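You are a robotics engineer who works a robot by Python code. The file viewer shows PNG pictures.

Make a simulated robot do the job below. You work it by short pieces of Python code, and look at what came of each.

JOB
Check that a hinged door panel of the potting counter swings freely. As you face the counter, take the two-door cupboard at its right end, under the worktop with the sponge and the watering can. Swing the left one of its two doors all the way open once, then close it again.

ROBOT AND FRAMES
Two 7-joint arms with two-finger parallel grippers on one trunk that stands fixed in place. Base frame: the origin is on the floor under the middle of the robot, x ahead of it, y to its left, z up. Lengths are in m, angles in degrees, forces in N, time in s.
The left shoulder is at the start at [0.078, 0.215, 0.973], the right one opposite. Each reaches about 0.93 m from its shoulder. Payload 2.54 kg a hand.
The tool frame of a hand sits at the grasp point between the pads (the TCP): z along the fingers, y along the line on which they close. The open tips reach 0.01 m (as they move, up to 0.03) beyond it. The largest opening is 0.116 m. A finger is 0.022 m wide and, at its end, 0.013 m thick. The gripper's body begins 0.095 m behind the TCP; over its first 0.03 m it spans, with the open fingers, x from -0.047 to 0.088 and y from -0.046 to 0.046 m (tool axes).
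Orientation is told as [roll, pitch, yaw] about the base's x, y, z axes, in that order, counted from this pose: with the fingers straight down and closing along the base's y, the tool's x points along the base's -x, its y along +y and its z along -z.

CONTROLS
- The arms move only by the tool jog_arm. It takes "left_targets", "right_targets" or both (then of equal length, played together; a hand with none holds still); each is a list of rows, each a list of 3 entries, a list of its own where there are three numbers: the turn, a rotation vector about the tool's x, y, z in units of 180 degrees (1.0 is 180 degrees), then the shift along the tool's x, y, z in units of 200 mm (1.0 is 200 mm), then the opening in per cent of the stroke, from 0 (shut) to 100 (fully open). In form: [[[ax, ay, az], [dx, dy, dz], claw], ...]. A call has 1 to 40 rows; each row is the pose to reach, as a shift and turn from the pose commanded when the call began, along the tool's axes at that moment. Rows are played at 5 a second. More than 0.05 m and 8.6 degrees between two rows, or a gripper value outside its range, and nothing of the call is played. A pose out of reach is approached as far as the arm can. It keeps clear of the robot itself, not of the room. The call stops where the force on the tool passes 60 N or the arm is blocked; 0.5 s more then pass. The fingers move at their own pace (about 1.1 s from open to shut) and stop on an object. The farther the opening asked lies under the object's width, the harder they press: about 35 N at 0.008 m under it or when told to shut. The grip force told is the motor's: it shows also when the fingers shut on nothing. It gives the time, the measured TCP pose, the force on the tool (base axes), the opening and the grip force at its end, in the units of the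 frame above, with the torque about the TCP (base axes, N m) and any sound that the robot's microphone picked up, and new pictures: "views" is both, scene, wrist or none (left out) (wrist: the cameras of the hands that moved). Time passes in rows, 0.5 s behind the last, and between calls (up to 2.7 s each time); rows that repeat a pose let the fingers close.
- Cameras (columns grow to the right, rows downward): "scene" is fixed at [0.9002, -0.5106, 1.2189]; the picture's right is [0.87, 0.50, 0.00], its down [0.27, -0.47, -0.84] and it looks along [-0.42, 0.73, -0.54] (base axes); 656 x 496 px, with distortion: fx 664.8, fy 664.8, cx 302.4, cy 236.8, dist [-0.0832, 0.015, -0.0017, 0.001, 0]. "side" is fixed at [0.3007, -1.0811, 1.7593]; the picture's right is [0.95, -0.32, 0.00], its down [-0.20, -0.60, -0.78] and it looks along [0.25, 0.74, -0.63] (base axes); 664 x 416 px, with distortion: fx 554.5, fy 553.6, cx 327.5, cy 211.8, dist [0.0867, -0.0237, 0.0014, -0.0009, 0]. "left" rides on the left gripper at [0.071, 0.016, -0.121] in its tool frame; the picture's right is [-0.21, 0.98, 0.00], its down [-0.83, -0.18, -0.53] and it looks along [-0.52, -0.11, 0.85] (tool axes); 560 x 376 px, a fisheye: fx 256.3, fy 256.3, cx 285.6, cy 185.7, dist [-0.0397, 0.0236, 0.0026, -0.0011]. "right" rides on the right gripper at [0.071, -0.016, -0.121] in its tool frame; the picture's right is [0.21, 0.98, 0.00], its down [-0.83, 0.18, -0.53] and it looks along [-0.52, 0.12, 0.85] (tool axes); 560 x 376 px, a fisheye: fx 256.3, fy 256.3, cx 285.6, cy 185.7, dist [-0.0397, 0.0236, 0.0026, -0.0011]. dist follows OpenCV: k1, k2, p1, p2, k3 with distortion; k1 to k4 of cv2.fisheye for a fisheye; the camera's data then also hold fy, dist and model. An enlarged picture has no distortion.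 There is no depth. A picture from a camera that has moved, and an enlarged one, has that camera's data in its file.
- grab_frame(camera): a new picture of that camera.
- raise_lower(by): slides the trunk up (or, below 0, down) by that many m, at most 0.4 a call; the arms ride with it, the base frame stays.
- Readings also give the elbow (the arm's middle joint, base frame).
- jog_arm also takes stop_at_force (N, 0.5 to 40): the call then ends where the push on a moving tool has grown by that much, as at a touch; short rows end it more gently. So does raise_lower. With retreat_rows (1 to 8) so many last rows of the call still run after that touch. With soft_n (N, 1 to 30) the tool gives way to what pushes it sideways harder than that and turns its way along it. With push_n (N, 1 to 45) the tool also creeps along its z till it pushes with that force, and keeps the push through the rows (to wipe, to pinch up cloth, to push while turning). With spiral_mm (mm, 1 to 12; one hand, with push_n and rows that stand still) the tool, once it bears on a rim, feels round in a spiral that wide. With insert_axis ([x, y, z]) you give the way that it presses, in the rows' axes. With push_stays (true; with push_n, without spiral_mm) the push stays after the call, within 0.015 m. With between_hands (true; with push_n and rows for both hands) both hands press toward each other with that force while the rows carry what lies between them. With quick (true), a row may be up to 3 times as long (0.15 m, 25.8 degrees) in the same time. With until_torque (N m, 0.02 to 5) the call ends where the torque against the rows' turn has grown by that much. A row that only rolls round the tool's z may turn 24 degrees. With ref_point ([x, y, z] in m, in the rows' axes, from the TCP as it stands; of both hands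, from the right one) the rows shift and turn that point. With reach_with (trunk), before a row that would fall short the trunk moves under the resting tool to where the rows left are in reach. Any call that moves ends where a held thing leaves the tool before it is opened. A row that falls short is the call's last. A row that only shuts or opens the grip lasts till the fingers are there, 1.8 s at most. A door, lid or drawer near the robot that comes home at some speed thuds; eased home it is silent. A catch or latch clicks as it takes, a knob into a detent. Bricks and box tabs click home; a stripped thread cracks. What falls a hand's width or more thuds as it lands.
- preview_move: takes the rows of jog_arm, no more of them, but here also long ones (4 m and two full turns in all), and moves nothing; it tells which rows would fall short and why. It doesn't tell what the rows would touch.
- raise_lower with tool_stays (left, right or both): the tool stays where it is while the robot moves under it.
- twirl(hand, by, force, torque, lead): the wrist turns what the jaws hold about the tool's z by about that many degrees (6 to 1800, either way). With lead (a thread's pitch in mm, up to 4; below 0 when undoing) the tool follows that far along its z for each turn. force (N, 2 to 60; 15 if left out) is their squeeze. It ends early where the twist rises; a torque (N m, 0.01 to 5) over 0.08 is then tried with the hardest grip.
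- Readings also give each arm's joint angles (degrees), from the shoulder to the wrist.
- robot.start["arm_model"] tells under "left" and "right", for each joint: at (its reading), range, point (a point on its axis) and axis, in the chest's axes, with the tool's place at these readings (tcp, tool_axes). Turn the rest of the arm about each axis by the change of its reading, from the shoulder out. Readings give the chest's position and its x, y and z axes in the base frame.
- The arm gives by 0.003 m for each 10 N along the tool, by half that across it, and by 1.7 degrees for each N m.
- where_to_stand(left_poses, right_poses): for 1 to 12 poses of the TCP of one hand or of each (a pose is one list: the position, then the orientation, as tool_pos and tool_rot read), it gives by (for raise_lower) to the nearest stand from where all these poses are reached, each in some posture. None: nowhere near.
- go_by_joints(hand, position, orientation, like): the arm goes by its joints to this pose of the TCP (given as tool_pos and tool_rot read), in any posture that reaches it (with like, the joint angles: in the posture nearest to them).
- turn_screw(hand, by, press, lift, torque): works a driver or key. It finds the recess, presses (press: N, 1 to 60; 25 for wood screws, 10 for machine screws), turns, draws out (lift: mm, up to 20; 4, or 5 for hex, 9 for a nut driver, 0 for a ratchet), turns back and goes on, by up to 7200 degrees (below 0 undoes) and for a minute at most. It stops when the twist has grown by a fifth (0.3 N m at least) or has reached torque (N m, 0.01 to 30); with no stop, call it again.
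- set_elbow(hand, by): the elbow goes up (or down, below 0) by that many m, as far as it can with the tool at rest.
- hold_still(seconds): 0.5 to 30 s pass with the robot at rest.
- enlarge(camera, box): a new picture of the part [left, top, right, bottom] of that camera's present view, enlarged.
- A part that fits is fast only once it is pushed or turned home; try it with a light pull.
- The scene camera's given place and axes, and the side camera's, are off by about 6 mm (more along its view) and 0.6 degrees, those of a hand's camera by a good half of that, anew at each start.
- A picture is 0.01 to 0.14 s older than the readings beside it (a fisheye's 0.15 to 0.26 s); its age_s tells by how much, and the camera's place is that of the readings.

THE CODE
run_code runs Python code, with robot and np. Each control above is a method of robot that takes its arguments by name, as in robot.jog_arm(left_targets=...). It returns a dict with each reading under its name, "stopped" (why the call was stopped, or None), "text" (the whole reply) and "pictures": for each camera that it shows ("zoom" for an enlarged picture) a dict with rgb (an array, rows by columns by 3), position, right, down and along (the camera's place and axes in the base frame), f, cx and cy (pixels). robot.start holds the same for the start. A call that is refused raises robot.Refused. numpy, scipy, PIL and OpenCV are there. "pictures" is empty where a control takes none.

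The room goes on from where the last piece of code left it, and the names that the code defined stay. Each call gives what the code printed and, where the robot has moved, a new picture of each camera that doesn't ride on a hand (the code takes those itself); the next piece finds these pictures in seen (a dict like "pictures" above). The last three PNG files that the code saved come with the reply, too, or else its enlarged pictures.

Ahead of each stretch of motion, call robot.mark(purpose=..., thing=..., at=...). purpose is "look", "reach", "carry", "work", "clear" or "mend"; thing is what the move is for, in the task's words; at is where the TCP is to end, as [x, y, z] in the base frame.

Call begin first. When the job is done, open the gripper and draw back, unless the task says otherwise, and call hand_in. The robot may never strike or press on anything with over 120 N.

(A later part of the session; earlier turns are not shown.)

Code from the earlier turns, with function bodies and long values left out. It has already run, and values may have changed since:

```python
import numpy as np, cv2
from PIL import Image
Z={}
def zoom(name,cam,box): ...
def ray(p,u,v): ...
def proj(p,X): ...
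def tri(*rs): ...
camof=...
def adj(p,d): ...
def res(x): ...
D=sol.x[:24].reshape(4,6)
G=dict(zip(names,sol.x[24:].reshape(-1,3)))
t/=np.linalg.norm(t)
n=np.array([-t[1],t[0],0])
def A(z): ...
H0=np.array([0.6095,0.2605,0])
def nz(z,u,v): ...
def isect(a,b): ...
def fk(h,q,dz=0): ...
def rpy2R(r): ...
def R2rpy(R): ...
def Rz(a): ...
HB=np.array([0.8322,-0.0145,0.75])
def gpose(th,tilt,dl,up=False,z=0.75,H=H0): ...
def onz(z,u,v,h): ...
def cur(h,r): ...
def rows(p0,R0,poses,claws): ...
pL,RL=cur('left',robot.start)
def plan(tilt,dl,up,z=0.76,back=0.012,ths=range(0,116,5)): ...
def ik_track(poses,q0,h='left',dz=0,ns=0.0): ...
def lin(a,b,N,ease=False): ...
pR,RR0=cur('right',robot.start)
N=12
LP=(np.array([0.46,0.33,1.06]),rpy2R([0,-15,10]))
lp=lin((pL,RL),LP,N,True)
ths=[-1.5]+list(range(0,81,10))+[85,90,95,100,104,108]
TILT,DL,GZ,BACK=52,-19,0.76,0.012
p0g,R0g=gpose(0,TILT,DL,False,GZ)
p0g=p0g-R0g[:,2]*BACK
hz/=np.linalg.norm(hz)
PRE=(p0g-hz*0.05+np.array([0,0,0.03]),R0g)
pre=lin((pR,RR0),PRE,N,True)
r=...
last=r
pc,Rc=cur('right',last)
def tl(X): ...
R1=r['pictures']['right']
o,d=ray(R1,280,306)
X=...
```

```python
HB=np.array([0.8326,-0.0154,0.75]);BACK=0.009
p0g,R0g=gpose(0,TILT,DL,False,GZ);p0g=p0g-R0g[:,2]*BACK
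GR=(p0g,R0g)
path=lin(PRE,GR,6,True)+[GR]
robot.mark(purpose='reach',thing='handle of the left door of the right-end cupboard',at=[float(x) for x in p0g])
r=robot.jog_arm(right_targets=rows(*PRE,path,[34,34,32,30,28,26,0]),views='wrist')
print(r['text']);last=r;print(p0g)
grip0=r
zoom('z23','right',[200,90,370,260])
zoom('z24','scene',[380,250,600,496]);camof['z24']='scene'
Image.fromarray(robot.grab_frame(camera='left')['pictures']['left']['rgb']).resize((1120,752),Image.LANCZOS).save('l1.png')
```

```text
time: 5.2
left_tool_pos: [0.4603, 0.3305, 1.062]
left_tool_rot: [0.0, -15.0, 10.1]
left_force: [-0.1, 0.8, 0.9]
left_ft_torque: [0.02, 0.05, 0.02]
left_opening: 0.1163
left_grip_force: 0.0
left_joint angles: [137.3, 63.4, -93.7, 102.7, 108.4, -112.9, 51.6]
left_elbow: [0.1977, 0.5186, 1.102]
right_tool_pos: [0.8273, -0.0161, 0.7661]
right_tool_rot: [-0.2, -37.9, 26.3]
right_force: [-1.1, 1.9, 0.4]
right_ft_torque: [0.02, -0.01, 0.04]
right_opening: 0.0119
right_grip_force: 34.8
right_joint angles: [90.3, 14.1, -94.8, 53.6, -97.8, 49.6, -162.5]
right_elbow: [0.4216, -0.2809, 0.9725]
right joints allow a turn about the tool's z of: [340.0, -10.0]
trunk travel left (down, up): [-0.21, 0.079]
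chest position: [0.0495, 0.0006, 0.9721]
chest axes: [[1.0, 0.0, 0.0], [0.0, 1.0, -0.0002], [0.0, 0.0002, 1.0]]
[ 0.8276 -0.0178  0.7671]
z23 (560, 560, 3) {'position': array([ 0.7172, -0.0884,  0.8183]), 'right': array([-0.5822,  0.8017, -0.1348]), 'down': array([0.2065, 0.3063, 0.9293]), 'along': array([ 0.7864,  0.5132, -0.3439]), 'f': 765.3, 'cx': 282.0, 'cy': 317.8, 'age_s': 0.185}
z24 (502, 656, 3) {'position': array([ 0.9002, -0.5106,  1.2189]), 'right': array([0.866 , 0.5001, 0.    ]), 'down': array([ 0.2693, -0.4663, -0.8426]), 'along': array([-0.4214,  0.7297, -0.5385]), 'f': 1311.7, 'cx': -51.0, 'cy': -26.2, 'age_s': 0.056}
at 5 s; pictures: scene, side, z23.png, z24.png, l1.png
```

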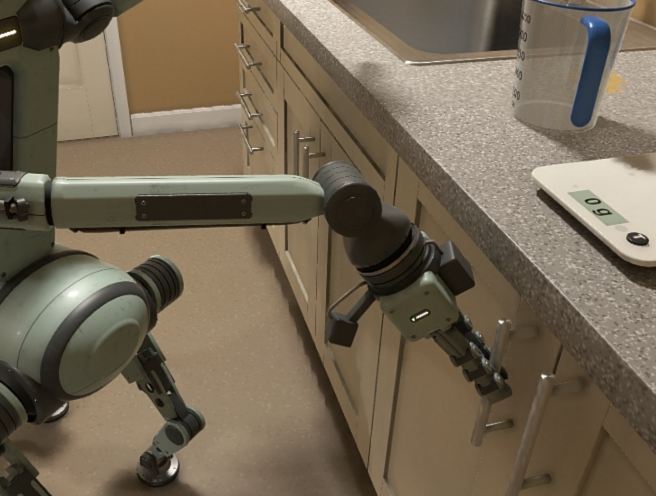

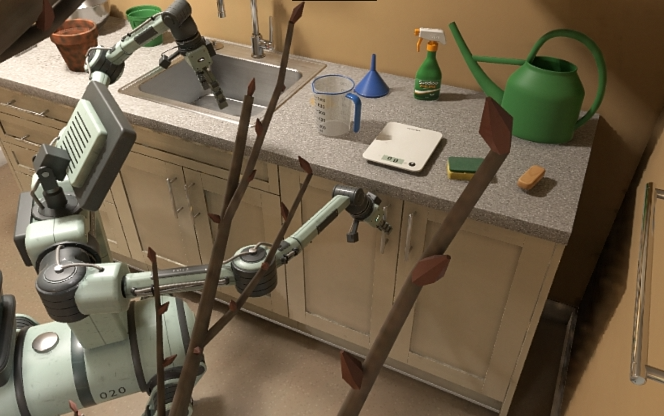

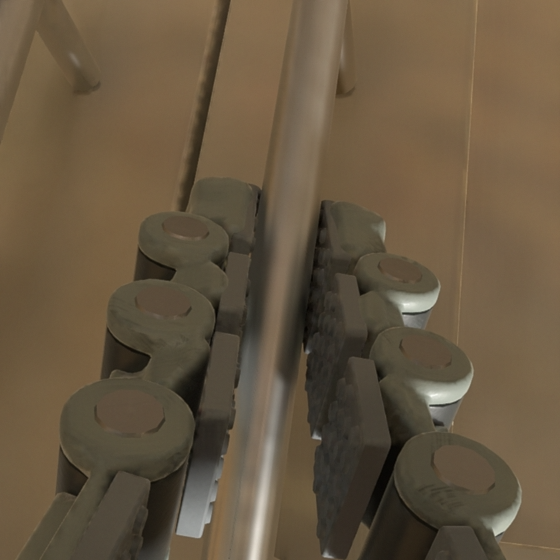

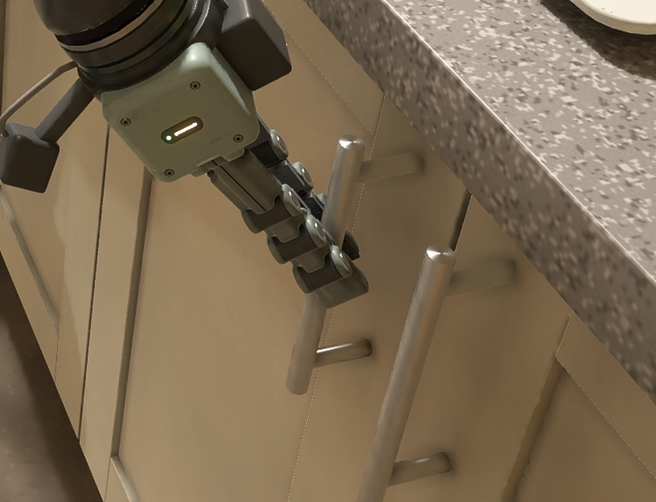

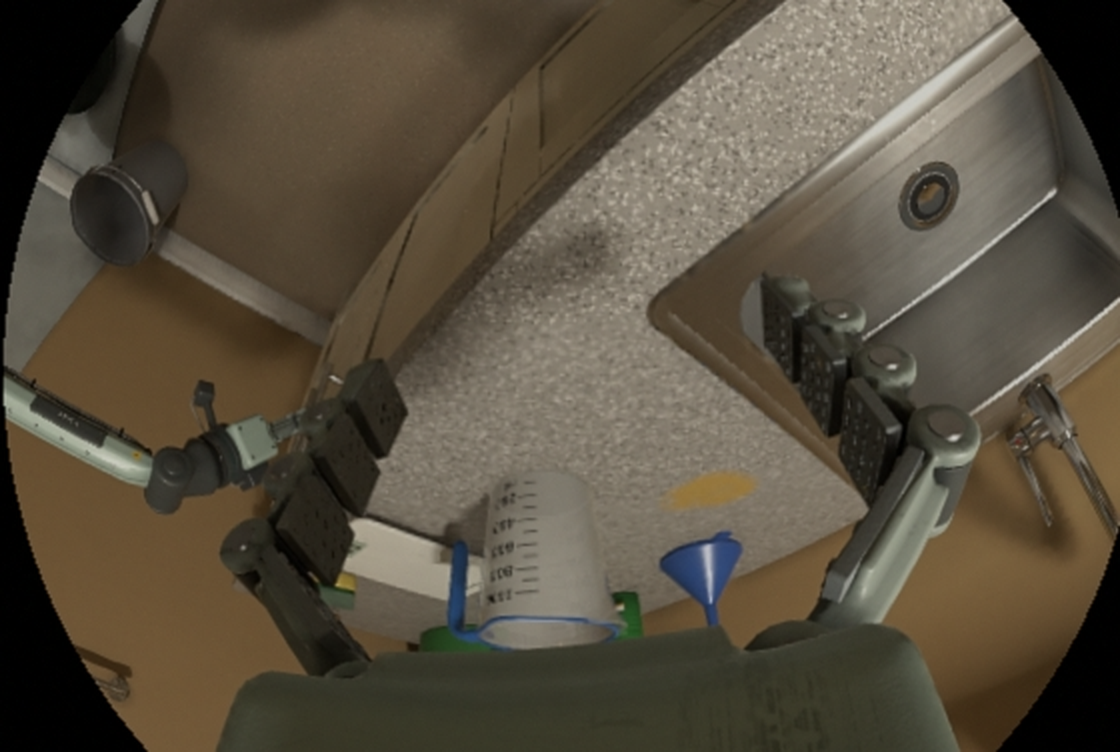

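```python
Hg=H0+0.004*n
def arc(th,H=None,base=None):
    H=Hg if H is None else H;base=GR if base is None else base
    return H+Rz(-th)@(base[0]-H),Rz(-th)@base[1]
ths=[0.5,1.5,3,5,7.5,10.5,13.5,16.5,19.5,22.5,25.5,28.5,31.5,34,35]
robot.mark(purpose='work',thing='left door of the right-end cupboard: swing it all the way open',at=[float(x) for x in arc(90)[0]])
r=robot.jog_arm(right_targets=rows(*GR,[arc(a) for a in ths],0),soft_n=8,views='wrist')
print(r['text']);last=r;print(arc(35)[0],R2rpy(arc(35)[1]))
log=[grip0,r]
zoom('z25','right',[200,90,370,260])
zoom('z26','left',[150,30,330,210]);
```

```text
time: 8.8
left_tool_pos: [0.4603, 0.3304, 1.0621]
left_tool_rot: [0.0, -15.0, 10.1]
left_force: [0.1, -0.8, 0.7]
left_ft_torque: [-0.01, -0.03, 0.04]
left_opening: 0.1163
left_grip_force: 0.0
left_joint angles: [137.2, 63.4, -93.7, 102.7, 108.4, -113.0, 51.6]
left_elbow: [0.1977, 0.5186, 1.102]
right_tool_pos: [0.6284, -0.0904, 0.7671]
right_tool_rot: [-0.2, -38.1, -8.9]
right_force: [-0.9, 0.9, -0.4]
right_ft_torque: [0.02, 0.05, 0.01]
right_opening: 0.0119
right_grip_force: 34.8
right_joint angles: [97.6, 32.6, -102.5, 109.1, -125.4, 79.0, -88.1]
right_elbow: [0.3786, -0.3902, 1.0096]
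right joints allow a turn about the tool's z of: [300.0, -100.0]
trunk travel left (down, up): [-0.21, 0.079]
chest position: [0.0495, 0.0005, 0.9721]
chest axes: [[1.0, 0.0, 0.0], [0.0, 1.0, 0.0], [0.0, 0.0, 1.0]]
[ 0.6274 -0.0905  0.7671] [  0. -38.  -9.]
z25 (560, 560, 3) {'position': array([ 0.4968, -0.0845,  0.8186]), 'right': array([-0.0132,  0.9909, -0.1342]), 'down': array([0.345 , 0.1305, 0.9295]), 'along': array([ 0.9385, -0.034 , -0.3436]), 'f': 765.3, 'cx': 282.0, 'cy': 317.8, 'age_s': 0.196}
z26 (560, 560, 3) {'position': array([0.3594, 0.3284, 1.1588]), 'right': array([0.0326, 0.9979, 0.0569]), 'down': array([ 0.6801, -0.0638,  0.7303]), 'along': array([ 0.7323,  0.0149, -0.6808]), 'f': 614.4, 'cx': 432.6, 'cy': 494.6, 'age_s': 0.173}
at 9 s; pictures: scene, side, z25.png, z26.png
```

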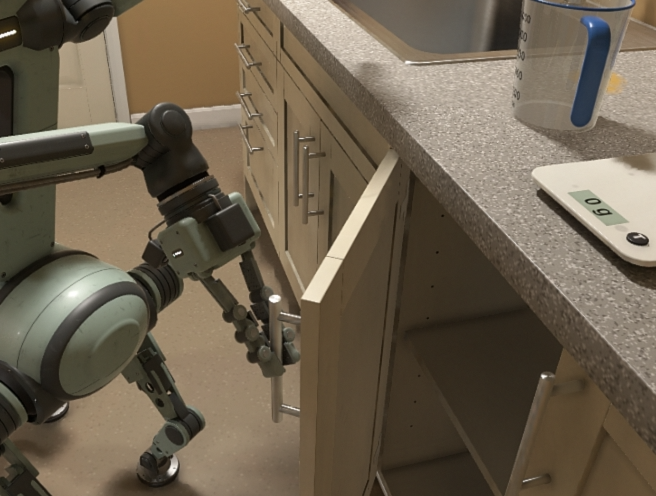

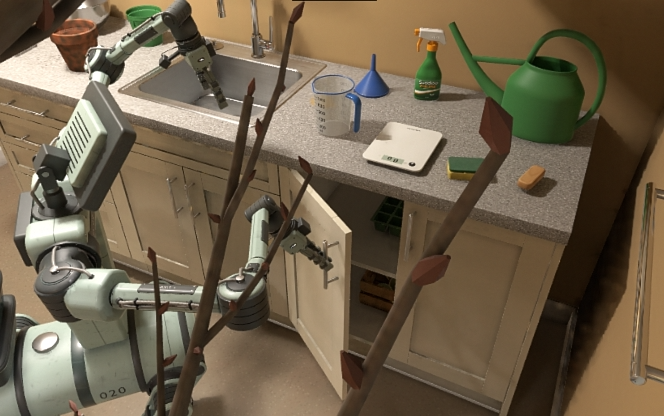

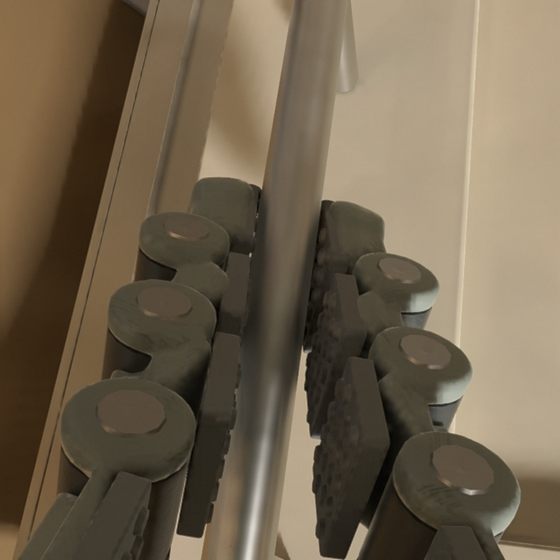

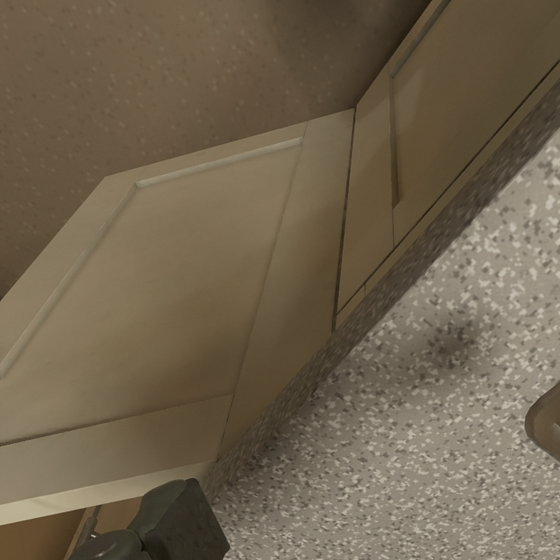

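```python
B35=arc(35);H1=H0+0.0015*n
def arc2(th):return arc(th-35,H1,B35)
ths=[36,38,41,44.5,48,51.5,55,58.5,62,65.5,69,72,75,77.5,79,80]
rw=rows(*B35,[arc2(a) for a in ths],0)
pv=robot.preview_move(right_targets=rows(*B35,[arc2(a) for a in ths+[85,90,95,98]],0));print(pv['text'])
if 'every row' in pv['text']:
    r=robot.jog_arm(right_targets=rw,soft_n=8,views='wrist')
    print(r['text']);last=r;log.append(r);print(arc2(80)[0],R2rpy(arc2(80)[1]))
    zoom('z27','right',[200,90,370,260])
    zoom('z28','left',[0,0,330,210]);
```

```text
every row is in reach
time: 12.5
left_tool_pos: [0.4601, 0.3301, 1.0623]
left_tool_rot: [0.1, -15.0, 10.1]
left_force: [0.4, 0.6, -0.2]
left_ft_torque: [0.03, 0.01, -0.01]
left_opening: 0.1163
left_grip_force: 0.0
left_joint angles: [137.2, 63.4, -93.7, 102.7, 108.4, -113.0, 51.6]
left_elbow: [0.1977, 0.5186, 1.102]
right_tool_pos: [0.3724, -0.0018, 0.7671]
right_tool_rot: [-0.5, -38.4, -54.0]
right_force: [-4.4, -6.1, 0.7]
right_ft_torque: [-0.22, 0.1, -0.11]
right_opening: 0.0116
right_grip_force: 35.3
right_joint angles: [97.7, -1.3, -98.7, 117.0, -92.4, 116.7, -9.2]
right_elbow: [0.4259, -0.1852, 1.0144]
right joints allow a turn about the tool's z of: [180.0, -160.0]
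trunk travel left (down, up): [-0.21, 0.079]
chest position: [0.0493, 0.0003, 0.9721]
chest axes: [[1.0, 0.0, 0.0003], [0.0, 1.0, 0.0004], [-0.0003, -0.0004, 1.0]]
[0.3735 0.0007 0.7671] [  0. -38. -54.]
z27 (560, 560, 3) {'position': array([0.285 , 0.0956, 0.8182]), 'right': array([ 0.6938,  0.7065, -0.1397]), 'down': array([ 0.337 , -0.1469,  0.93  ]), 'along': array([ 0.6366, -0.6923, -0.34  ]), 'f': 765.3, 'cx': 282.0, 'cy': 317.8, 'age_s': 0.19}
z28 (560, 560, 3) {'position': array([0.3588, 0.3287, 1.1592]), 'right': array([0.0315, 0.9978, 0.0576]), 'down': array([ 0.6794, -0.0637,  0.731 ]), 'along': array([ 0.7331,  0.0162, -0.6799]), 'f': 130.5, 'cx': 279.8, 'cy': 279.8, 'age_s': 0.167}
at 12 s; pictures: scene, side, z27.png, z28.png
```

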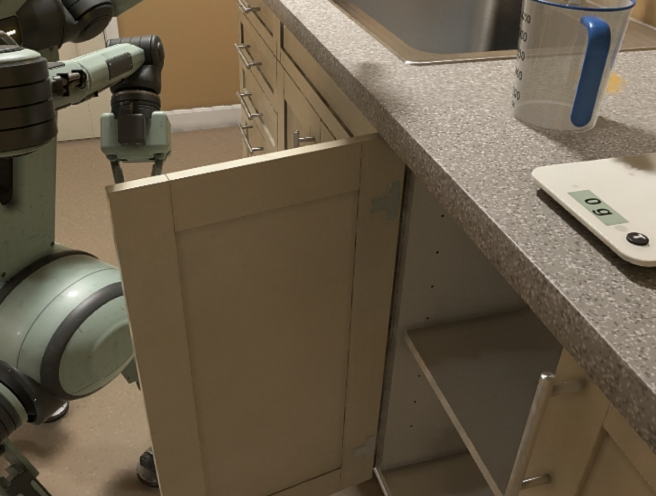

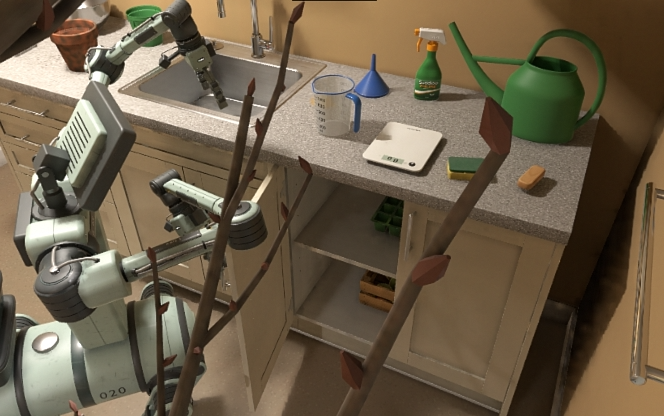

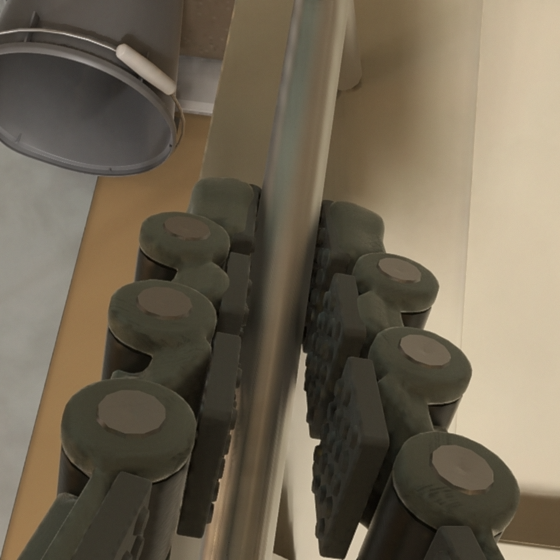

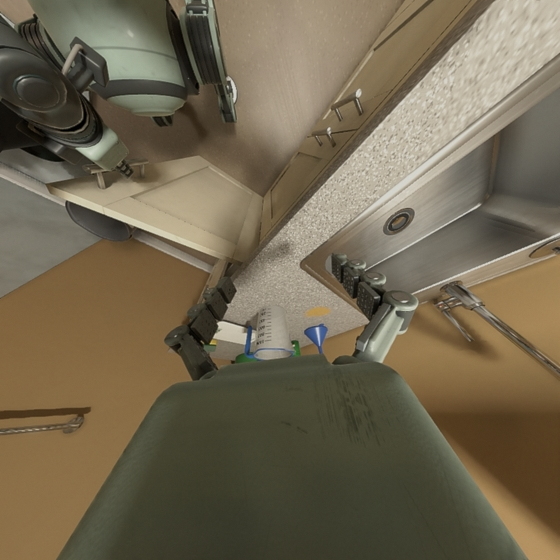

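```python
Pm=np.array([l['right_tool_pos'][:2] for l in log])
c=np.linalg.solve(2*(Pm[1:]-Pm[0]),(Pm[1:]**2).sum(1)-(Pm[0]**2).sum());print(c,np.linalg.norm(Pm-c,axis=1))
H2=np.r_[c,0]
B80=arc2(80)
rad=B80[0]-H2;rad[2]=0;rad/=np.linalg.norm(rad)
def arc3(th):
    k=min(1,(th-80)/4)
    return arc(th-80,H2,(B80[0]+rad*0.0022*k,B80[1]))
ths=[80.8,81.6,82.4,83.2,84,84.8,85.6,86.4,87.2,88]+list(np.arange(88.5,96.1,0.5))
r=robot.jog_arm(right_targets=rows(*B80,[arc3(a) for a in ths],0),stop_at_force=9,views='wrist')
print(r['text'],r['stopped']);last=r;log.append(r)
def state(r):
    p=np.array(r['right_tool_pos']);d=(p-H2)[:2];d0=Pm[0]-H2[:2]
    th=np.degrees(np.arctan2(d0[1],d0[0])-np.arctan2(d[1],d[0]));u=d/np.linalg.norm(d);F=np.array(r['right_force'][:2])
    print('angle',th,'radius',np.linalg.norm(d),'F rad',F@u,'F open dir',F@[u[1],-u[0]]);return th
state(r)
zoom('z29','right',[200,90,370,260])
zoom('z30','left',[60,0,280,120])
zoom('z31','side',[130,220,330,416]);
```

```text
[0.6085 0.2662] [0.3572 0.3572 0.3572]
time: 17.9
left_tool_pos: [0.4603, 0.3305, 1.062]
left_tool_rot: [0.0, -15.0, 10.1]
left_force: [0.3, 0.3, 0.0]
left_ft_torque: [-0.03, -0.01, -0.01]
left_opening: 0.1163
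left_grip_force: 0.0
left_joint angles: [137.2, 63.4, -93.6, 102.6, 108.4, -113.0, 51.6]
left_elbow: [0.1977, 0.5186, 1.102]
right_tool_pos: [0.3156, 0.0623, 0.7669]
right_tool_rot: [-0.2, -38.4, -68.1]
right_force: [0.7, -0.6, 0.2]
right_ft_torque: [-0.13, -0.03, 0.04]
right_opening: 0.0116
right_grip_force: 35.1
right_joint angles: [113.5, -18.6, -105.2, 104.7, -69.4, 101.8, 3.7]
right_elbow: [0.3793, -0.0842, 1.0994]
right joints allow a turn about the tool's z of: [90.0, -180.0]
trunk travel left (down, up): [-0.209, 0.08]
chest position: [0.0473, -0.0001, 0.9724]
chest axes: [[1.0, 0.0, 0.0], [0.0, 1.0, 0.0], [0.0, 0.0, 1.0]]
stopped in row 24 (right hand): the force on the tool changed by as much as was asked; the commanded pose now lies on the row's line, as far along as the tool got stopped in row 24 (right hand): the force on the tool changed by as much as was asked; the commanded pose now lies on the row's line, as far along as the tool got
angle 92.92395066159926 radius 0.35691008750586256 F rad -0.23160788317529843 F open dir -0.892388810133261
z29 (560, 560, 3) {'position': array([0.2533, 0.1781, 0.8174]), 'right': array([ 0.8442,  0.5185, -0.1361]), 'down': array([ 0.2883, -0.2249,  0.9308]), 'along': array([ 0.452 , -0.8249, -0.3393]), 'f': 765.3, 'cx': 282.0, 'cy': 317.8, 'age_s': 0.21}
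z30 (560, 560, 3) {'position': array([0.359 , 0.3291, 1.1589]), 'right': array([0.0314, 0.9979, 0.057 ]), 'down': array([ 0.6796, -0.0631,  0.7309]), 'along': array([ 0.7329,  0.0158, -0.6801]), 'f': 263.9, 'cx': 565.8, 'cy': 565.8, 'age_s': 0.187}
z31 (415, 664, 3) {'position': array([ 0.3007, -1.0811,  1.7593]), 'right': array([ 0.9465, -0.3226,  0.    ]), 'down': array([-0.2032, -0.5962, -0.7767]), 'along': array([ 0.2506,  0.7352, -0.6299]), 'f': 1186.3, 'cx': 538.1, 'cy': -17.2, 'age_s': 0.086}
at 18 s; pictures: scene, side, z29.png, z30.png, z31.png
```

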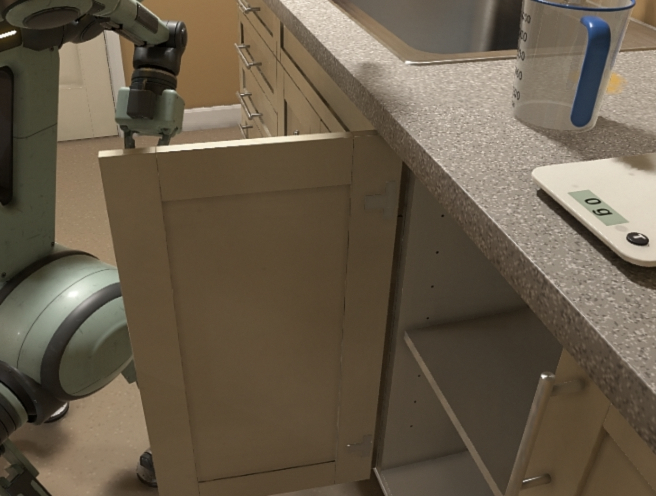

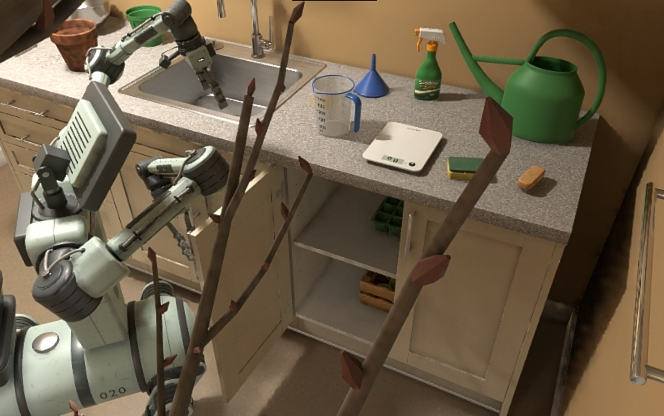

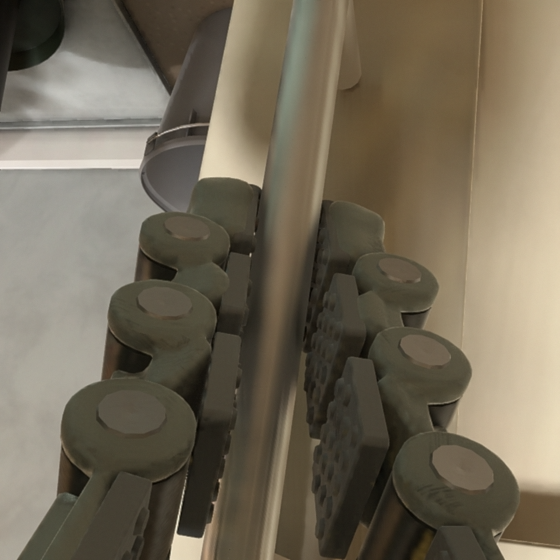

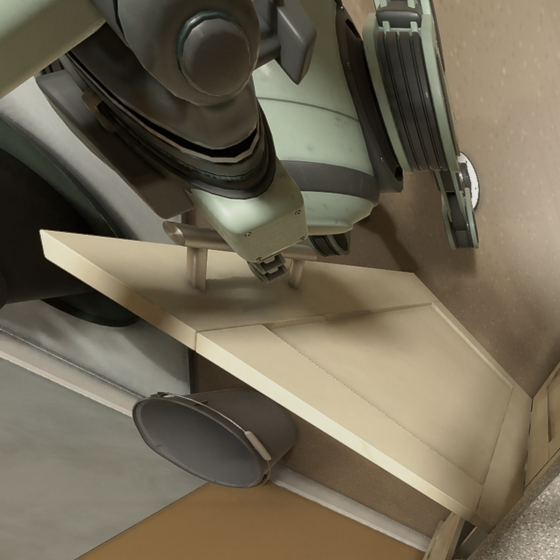

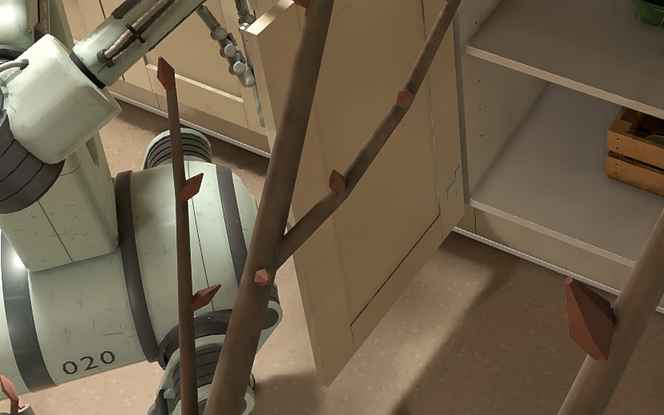

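```python
def onzp(p,u,v,h):
    o,d=ray(p,u,v);return o+d*(h-o[2])/d[2]
for nm,(u,v,h) in {'top corner':(41,230,.871),'bot corner':(414,273,.163),'bot hinge':(531,398,.163),'nose':(320,234,.54),'nose2':(350,229,.54),'nose3':(372,208,.54)}.items():
    X=onzp(Z['z30'],u,v,h);d=X-H0;print(nm,X,np.hypot(*d[:2]),-44.8-np.degrees(np.arctan2(d[1],d[0])))
sc=adj(seen['scene'],D[0])
X,e=tri(ray(sc,99,151),ray(Z['z30'],41,230));d=X-H0;print(X,e,np.hypot(*d[:2]),-44.8-np.degrees(np.arctan2(d[1],d[0])))
Image.fromarray(last['pictures']['right']['rgb']).resize((1120,752),Image.LANCZOS).save('r2.png')
print(proj(last['pictures']['right'],[[.3,0,.54]]))
zoom('z32','scene',[340,110,450,240])
L=robot.grab_frame(camera='left')['pictures']['left'];print(proj(L,[[.3,0.03,.54],[.61,.26,.8]]))
zoom('z33','left',[200,60,290,150]);
```

```text
top corner [0.3265 0.0137 0.871 ] 0.3754938587749404 94.0996828306515
bot corner [0.3334 0.01   0.163 ] 0.3727848687786778 92.98834742591909
bot hinge [0.6154 0.2637 0.163 ] 0.006681460004644834 -73.45944754938255
nose [0.3025 0.0166 0.54  ] 0.39211036298961494 96.72883597308807
nose2 [0.2993 0.0607 0.54  ] 0.3689866777629414 102.41538557511204
nose3 [0.2826 0.1009 0.54  ] 0.36380105608877467 109.1860895669481
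[0.3223 0.005  0.8678] [5.0, 5.0] 0.38439658118426334 93.53708756063985
[[273.1798  18.0791]]
z32 (502, 656, 3) {'position': array([ 0.9002, -0.5106,  1.2189]), 'right': array([0.866 , 0.5001, 0.    ]), 'down': array([ 0.2693, -0.4663, -0.8426]), 'along': array([-0.4214,  0.7297, -0.5385]), 'f': 2550.6, 'cx': -29.0, 'cy': 489.0, 'age_s': 0.114}
[[139.6196 -20.2971]
 [238.0133 134.6992]]
z33 (560, 560, 3) {'position': array([0.359 , 0.3291, 1.1589]), 'right': array([0.0314, 0.9979, 0.057 ]), 'down': array([ 0.6796, -0.0631,  0.7309]), 'along': array([ 0.7329,  0.0158, -0.6801]), 'f': 1318.2, 'cx': 521.1, 'cy': 744.9, 'age_s': 0.187}
at 18 s; pictures: r2.png, z32.png, z33.png
```

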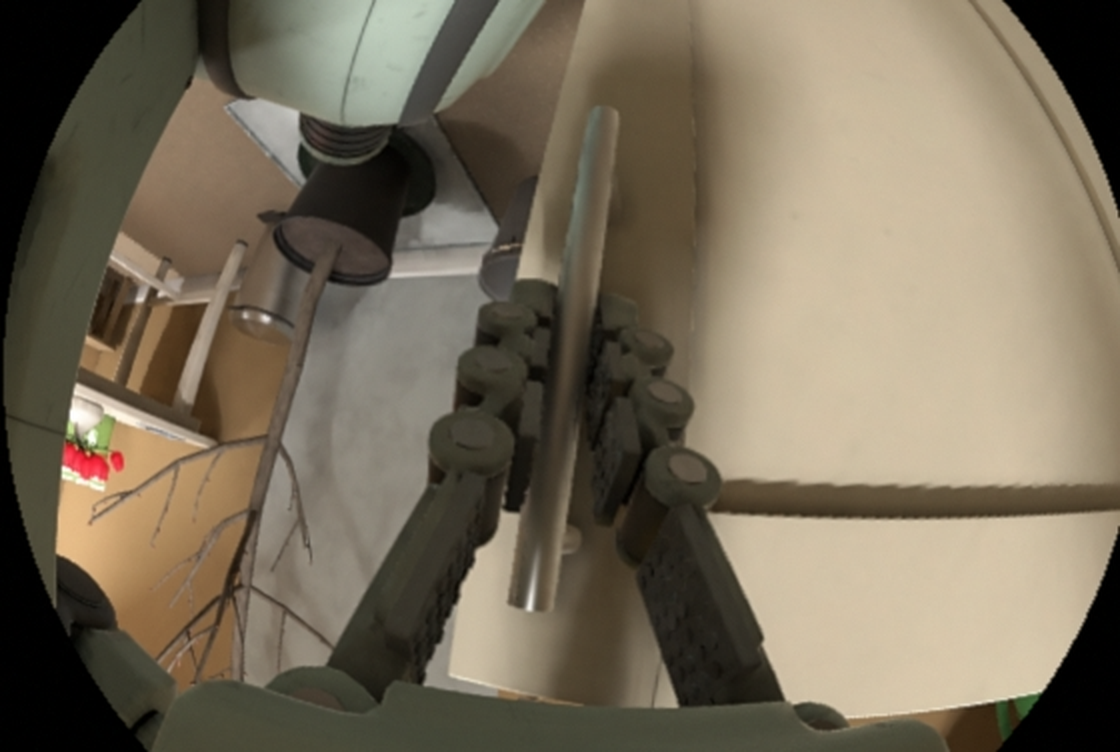

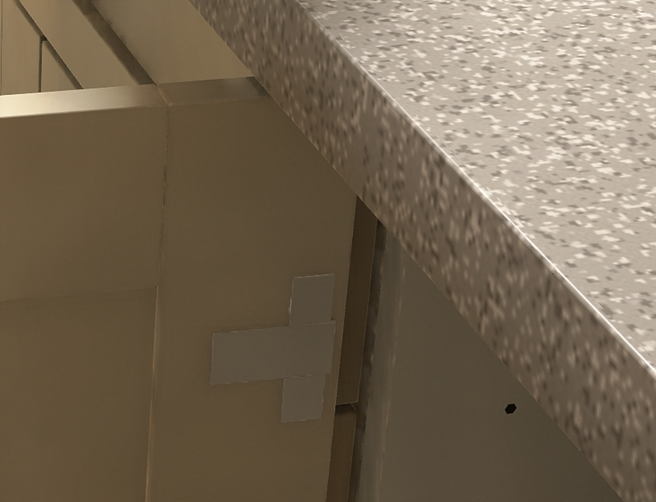

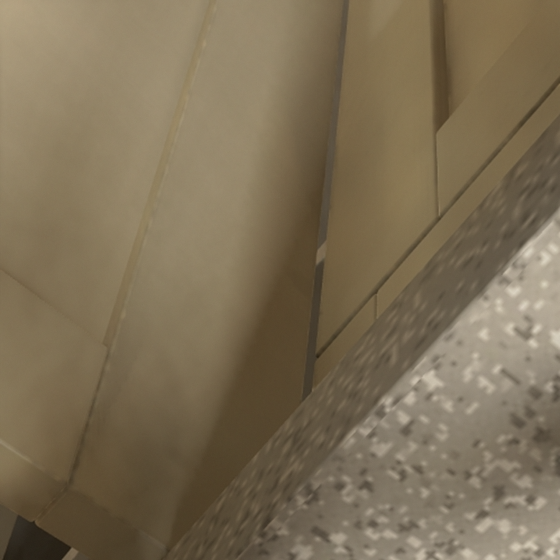

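```python
zoom('z34','right',[200,0,360,60])
pm=np.array(last['right_tool_pos'])
tt=np.arange(92,96,0.02);thc=tt[np.argmin([np.linalg.norm(arc3(a)[0]-pm) for a in tt])];print(thc,arc3(thc)[0],pm)
ths=list(thc+np.arange(1,8)*0.36)
r=robot.jog_arm(right_targets=rows(*arc3(thc),[arc3(a) for a in ths],0),stop_at_force=7,views='wrist')
print(r['text'],r['stopped']);last=r;log.append(r);state(r)
zoom('z35','right',[200,0,360,60])
zoom('z36','right',[200,90,370,260]);
```

```text
z34 (560, 560, 3) {'position': array([0.2533, 0.1781, 0.8174]), 'right': array([ 0.8442,  0.5185, -0.1361]), 'down': array([ 0.2883, -0.2249,  0.9308]), 'along': array([ 0.452 , -0.8249, -0.3393]), 'f': 685.5, 'cx': 301.2, 'cy': 791.7, 'age_s': 0.21}
93.63999999999967 [0.3158 0.0624 0.7671] [0.3156 0.0623 0.7669]
time: 19.0
left_tool_pos: [0.4603, 0.3304, 1.0621]
left_tool_rot: [0.0, -15.0, 10.1]
left_force: [-0.6, -0.7, -0.7]
left_ft_torque: [-0.02, -0.03, 0.05]
left_opening: 0.1163
left_grip_force: 0.0
left_joint angles: [137.2, 63.4, -93.6, 102.6, 108.4, -113.0, 51.6]
left_elbow: [0.1977, 0.5186, 1.102]
right_tool_pos: [0.3157, 0.0623, 0.7669]
right_tool_rot: [-0.3, -38.4, -68.5]
right_force: [1.3, -1.3, 0.9]
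right_ft_torque: [-0.1, -0.03, 0.06]
right_opening: 0.0116
right_grip_force: 34.6
right_joint angles: [113.4, -18.5, -105.2, 104.5, -69.2, 101.8, 3.9]
right_elbow: [0.3806, -0.087, 1.0969]
right joints allow a turn about the tool's z of: [90.0, -180.0]
trunk travel left (down, up): [-0.209, 0.08]
chest position: [0.0473, -0.0001, 0.9724]
chest axes: [[1.0, 0.0, 0.0], [0.0, 1.0, 0.0], [0.0, 0.0, 1.0]]
stopped in row 3 (right hand): the force on the tool changed by as much as was asked; the commanded pose now lies on the row's line, as far along as the tool got stopped in row 3 (right hand): the force on the tool changed by as much as was asked; the commanded pose now lies on the row's line, as far along as the tool got
angle 92.91477537784293 radius 0.3568280263395129 F rad -0.3237181654830285 F open dir -1.8097531735947592
z35 (560, 560, 3) {'position': array([0.2549, 0.1784, 0.8183]), 'right': array([ 0.8478,  0.5125, -0.1366]), 'down': array([ 0.2865, -0.2258,  0.9311]), 'along': array([ 0.4464, -0.8284, -0.3383]), 'f': 685.5, 'cx': 301.2, 'cy': 791.7, 'age_s': 0.203}
z36 (560, 560, 3) {'position': array([0.2549, 0.1784, 0.8183]), 'right': array([ 0.8478,  0.5125, -0.1366]), 'down': array([ 0.2865, -0.2258,  0.9311]), 'along': array([ 0.4464, -0.8284, -0.3383]), 'f': 765.3, 'cx': 282.0, 'cy': 317.8, 'age_s': 0.203}
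at 19 s; pictures: scene, side, z34.png, z35.png, z36.png
```

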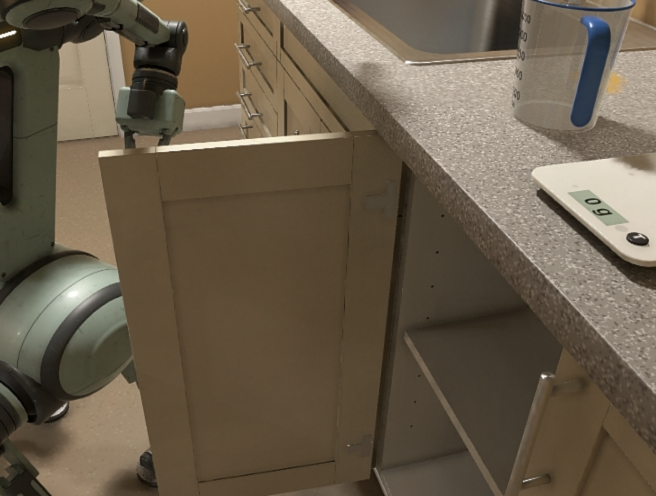

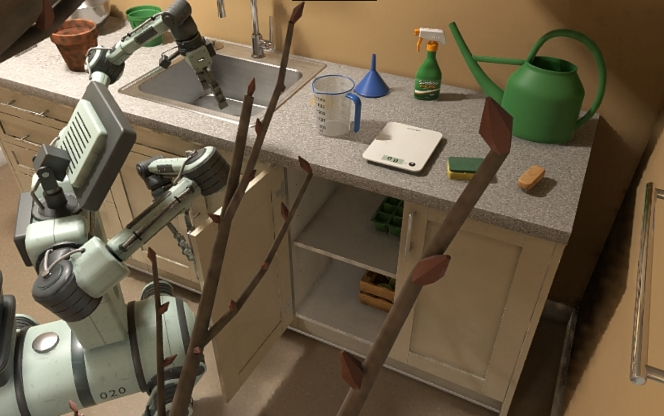

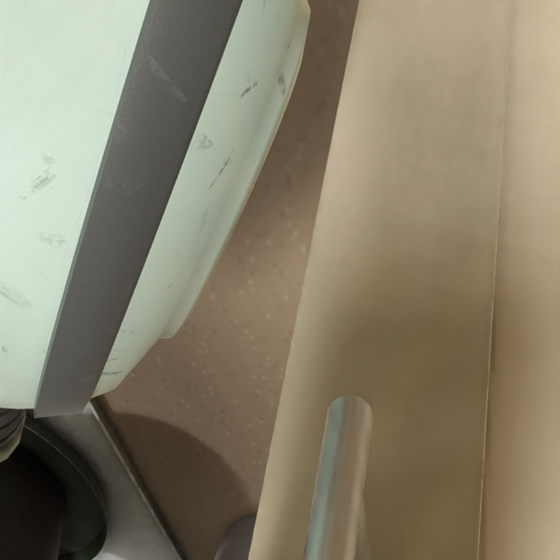

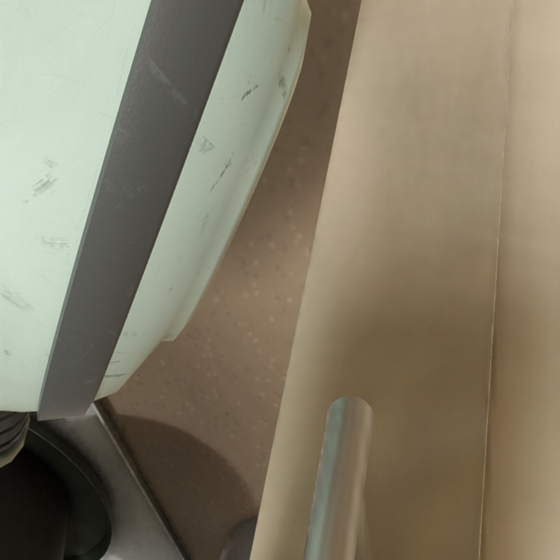

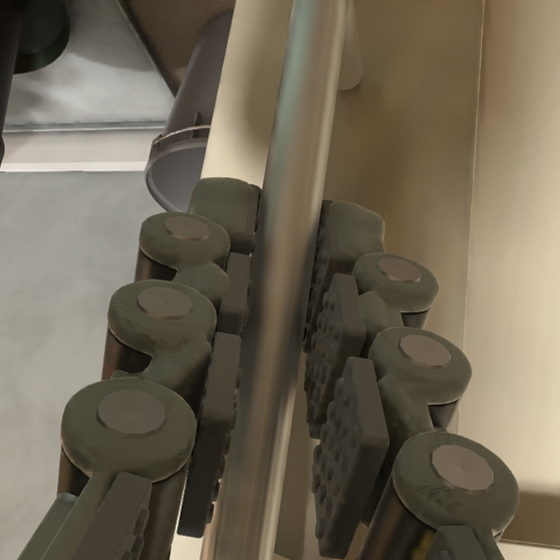

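```python
pm=np.array(last['right_tool_pos']);thm=state(last)
Bc=(pm+np.array([-0.0002,0.0002,0]),rpy2R([-0.1,-38.1,-68.55]))
def arcc(th):
    return H2+Rz(thm-th)@(pm-H2), Rz((thm-th)*(26+68.55)/thm)@Bc[1]
steps=np.array([1,2,3]+[3.7]*21+[3,2.2,1.5,0.8]);ths=thm-np.cumsum(steps)*(thm-3)/steps.sum()
rw=rows(*Bc,[arcc(a) for a in ths],0)
pv=robot.preview_move(right_targets=rows(*Bc,[arcc(a) for a in list(ths)+[0,-1]],0));print(pv['text'],arcc(0)[0])
if 'every row' in pv['text']:
    robot.mark(purpose='work',thing='left door of the right-end cupboard: close it again',at=[float(x) for x in arcc(0)[0]])
    r=robot.jog_arm(right_targets=rw,soft_n=8,views='wrist')
    print(r['text'],r['stopped']);last=r;log.append(r);state(r);print(arcc(3)[0],R2rpy(arcc(3)[1]))
    zoom('z37','right',[200,90,370,260])
    zoom('z38','scene',[380,250,600,496]);
```

```text
angle 92.91477537784293 radius 0.3568280263395129 F rad -0.3237181654830285 F open dir -1.8097531735947592
every row is in reach [ 0.8271 -0.0158  0.7669]
time: 25.2
left_tool_pos: [0.4603, 0.3307, 1.062]
left_tool_rot: [0.0, -15.0, 10.1]
left_force: [0.2, -0.4, 0.0]
left_ft_torque: [-0.03, -0.02, 0.0]
left_opening: 0.1163
left_grip_force: 0.0
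left_joint angles: [137.2, 63.4, -93.6, 102.6, 108.4, -113.0, 51.6]
left_elbow: [0.1977, 0.5186, 1.102]
right_tool_pos: [0.8112, -0.0294, 0.7669]
right_tool_rot: [0.0, -38.0, 22.9]
right_force: [0.2, 5.2, -0.3]
right_ft_torque: [0.06, 0.07, 0.16]
right_opening: 0.0116
right_grip_force: 35.1
right_joint angles: [99.8, 15.8, -113.1, 61.4, -88.9, 41.9, -152.0]
right_elbow: [0.4163, -0.2951, 1.0214]
right joints allow a turn about the tool's z of: [320.0, -20.0]
trunk travel left (down, up): [-0.209, 0.08]
chest position: [0.0473, 0.0002, 0.9725]
chest axes: [[1.0, 0.0, 0.0], [0.0, 1.0, -0.0004], [0.0, 0.0004, 1.0]] None
angle 3.3381819048968815 radius 0.358459660071646 F rad -4.175694581150577 F open dir -3.1054105630253974
[ 0.812  -0.0269  0.7669] [ -0.1    -38.1     22.9472]
z37 (560, 560, 3) {'position': array([ 0.6985, -0.0924,  0.8193]), 'right': array([-0.5361,  0.8337, -0.1325]), 'down': array([0.2264, 0.2932, 0.9288]), 'along': array([ 0.8133,  0.4679, -0.346 ]), 'f': 765.3, 'cx': 282.0, 'cy': 317.8, 'age_s': 0.188}
z38 (502, 656, 3) {'position': array([ 0.9002, -0.5106,  1.2189]), 'right': array([0.866 , 0.5001, 0.    ]), 'down': array([ 0.2693, -0.4663, -0.8426]), 'along': array([-0.4214,  0.7297, -0.5385]), 'f': 1311.7, 'cx': -51.0, 'cy': -26.2, 'age_s': 0.093}
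at 25 s; pictures: scene, side, z37.png, z38.png
```

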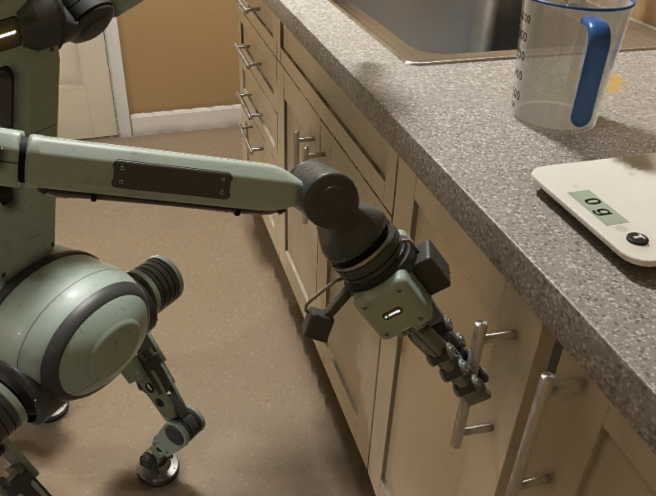

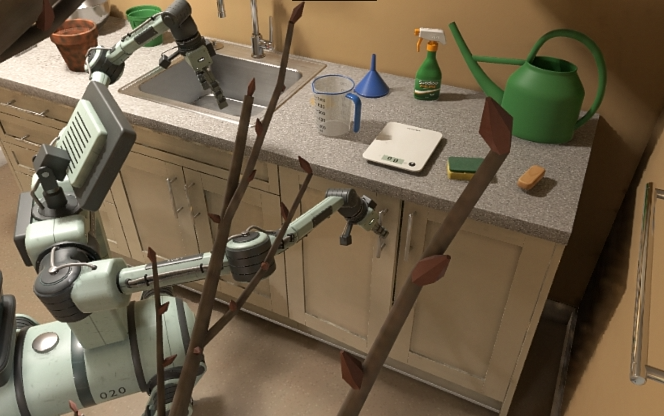

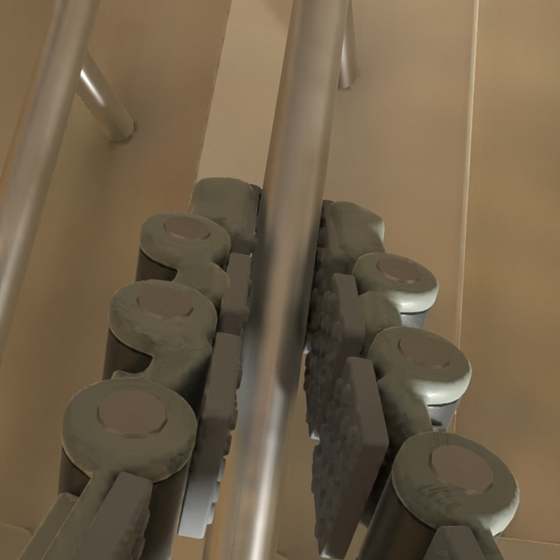

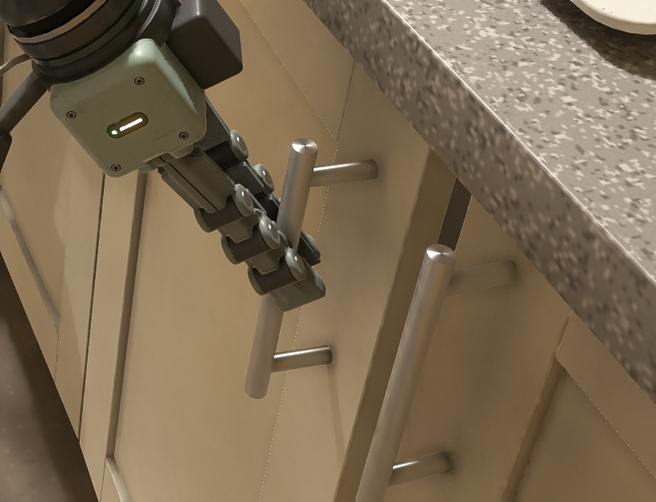

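```python
pm,Rm=cur('right',last);Bc=(pm-np.array(last['right_force'])*[.0002,.0002,0],Rm)
home=np.array([0.8273,-0.0163,0.7668]);tang=np.array([0.79,0.613,0])
END=(home+tang*0.002,rpy2R([0,-38,26.2]))
path=lin(Bc,END,20)
path=[path[i] for i in(2,5,8,11,13,15,17,18,19)]
r=robot.jog_arm(right_targets=rows(*Bc,path,0),stop_at_force=10,views='wrist')
print(r['text'],r['stopped']);last=r;log.append(r);state(r)
zoom('z39','right',[200,90,370,260])
zoom('z40','scene',[380,250,600,496]);
```

```text
time: 27.3
left_tool_pos: [0.4601, 0.3304, 1.0622]
left_tool_rot: [0.0, -15.0, 10.1]
left_force: [-0.2, 0.2, 0.0]
left_ft_torque: [0.01, -0.02, 0.01]
left_opening: 0.1163
left_grip_force: 0.0
left_joint angles: [137.2, 63.4, -93.6, 102.6, 108.4, -113.0, 51.6]
left_elbow: [0.1967, 0.5208, 1.1018]
right_tool_pos: [0.829, -0.0165, 0.7678]
right_tool_rot: [-0.3, -38.3, 26.0]
right_force: [-0.6, 0.7, 1.6]
right_ft_torque: [0.01, 0.0, 0.24]
right_opening: 0.0116
right_grip_force: 34.5
right_joint angles: [97.0, 12.5, -110.0, 53.7, -85.3, 42.5, -161.3]
right_elbow: [0.4233, -0.2733, 1.0068]
right joints allow a turn about the tool's z of: [350.0, -10.0]
trunk travel left (down, up): [-0.209, 0.08]
chest position: [0.0471, -0.0, 0.9725]
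chest axes: [[1.0, 0.0, 0.0003], [0.0, 1.0, -0.0001], [-0.0003, 0.0001, 1.0]]
heard: click None
angle -0.17557162412906938 radius 0.35855962578849654 F rad -0.9209667012715316 F open dir 0.04266538584184294
z39 (560, 560, 3) {'position': array([ 0.7172, -0.0871,  0.8175]), 'right': array([-0.5758,  0.8059, -0.1378]), 'down': array([0.2043, 0.3051, 0.9302]), 'along': array([ 0.7917,  0.5075, -0.3403]), 'f': 765.3, 'cx': 282.0, 'cy': 317.8, 'age_s': 0.195}
z40 (502, 656, 3) {'position': array([ 0.9002, -0.5106,  1.2189]), 'right': array([0.866 , 0.5001, 0.    ]), 'down': array([ 0.2693, -0.4663, -0.8426]), 'along': array([-0.4214,  0.7297, -0.5385]), 'f': 1311.7, 'cx': -51.0, 'cy': -26.2, 'age_s': 0.066}
at 27 s; pictures: scene, side, z39.png, z40.png
```

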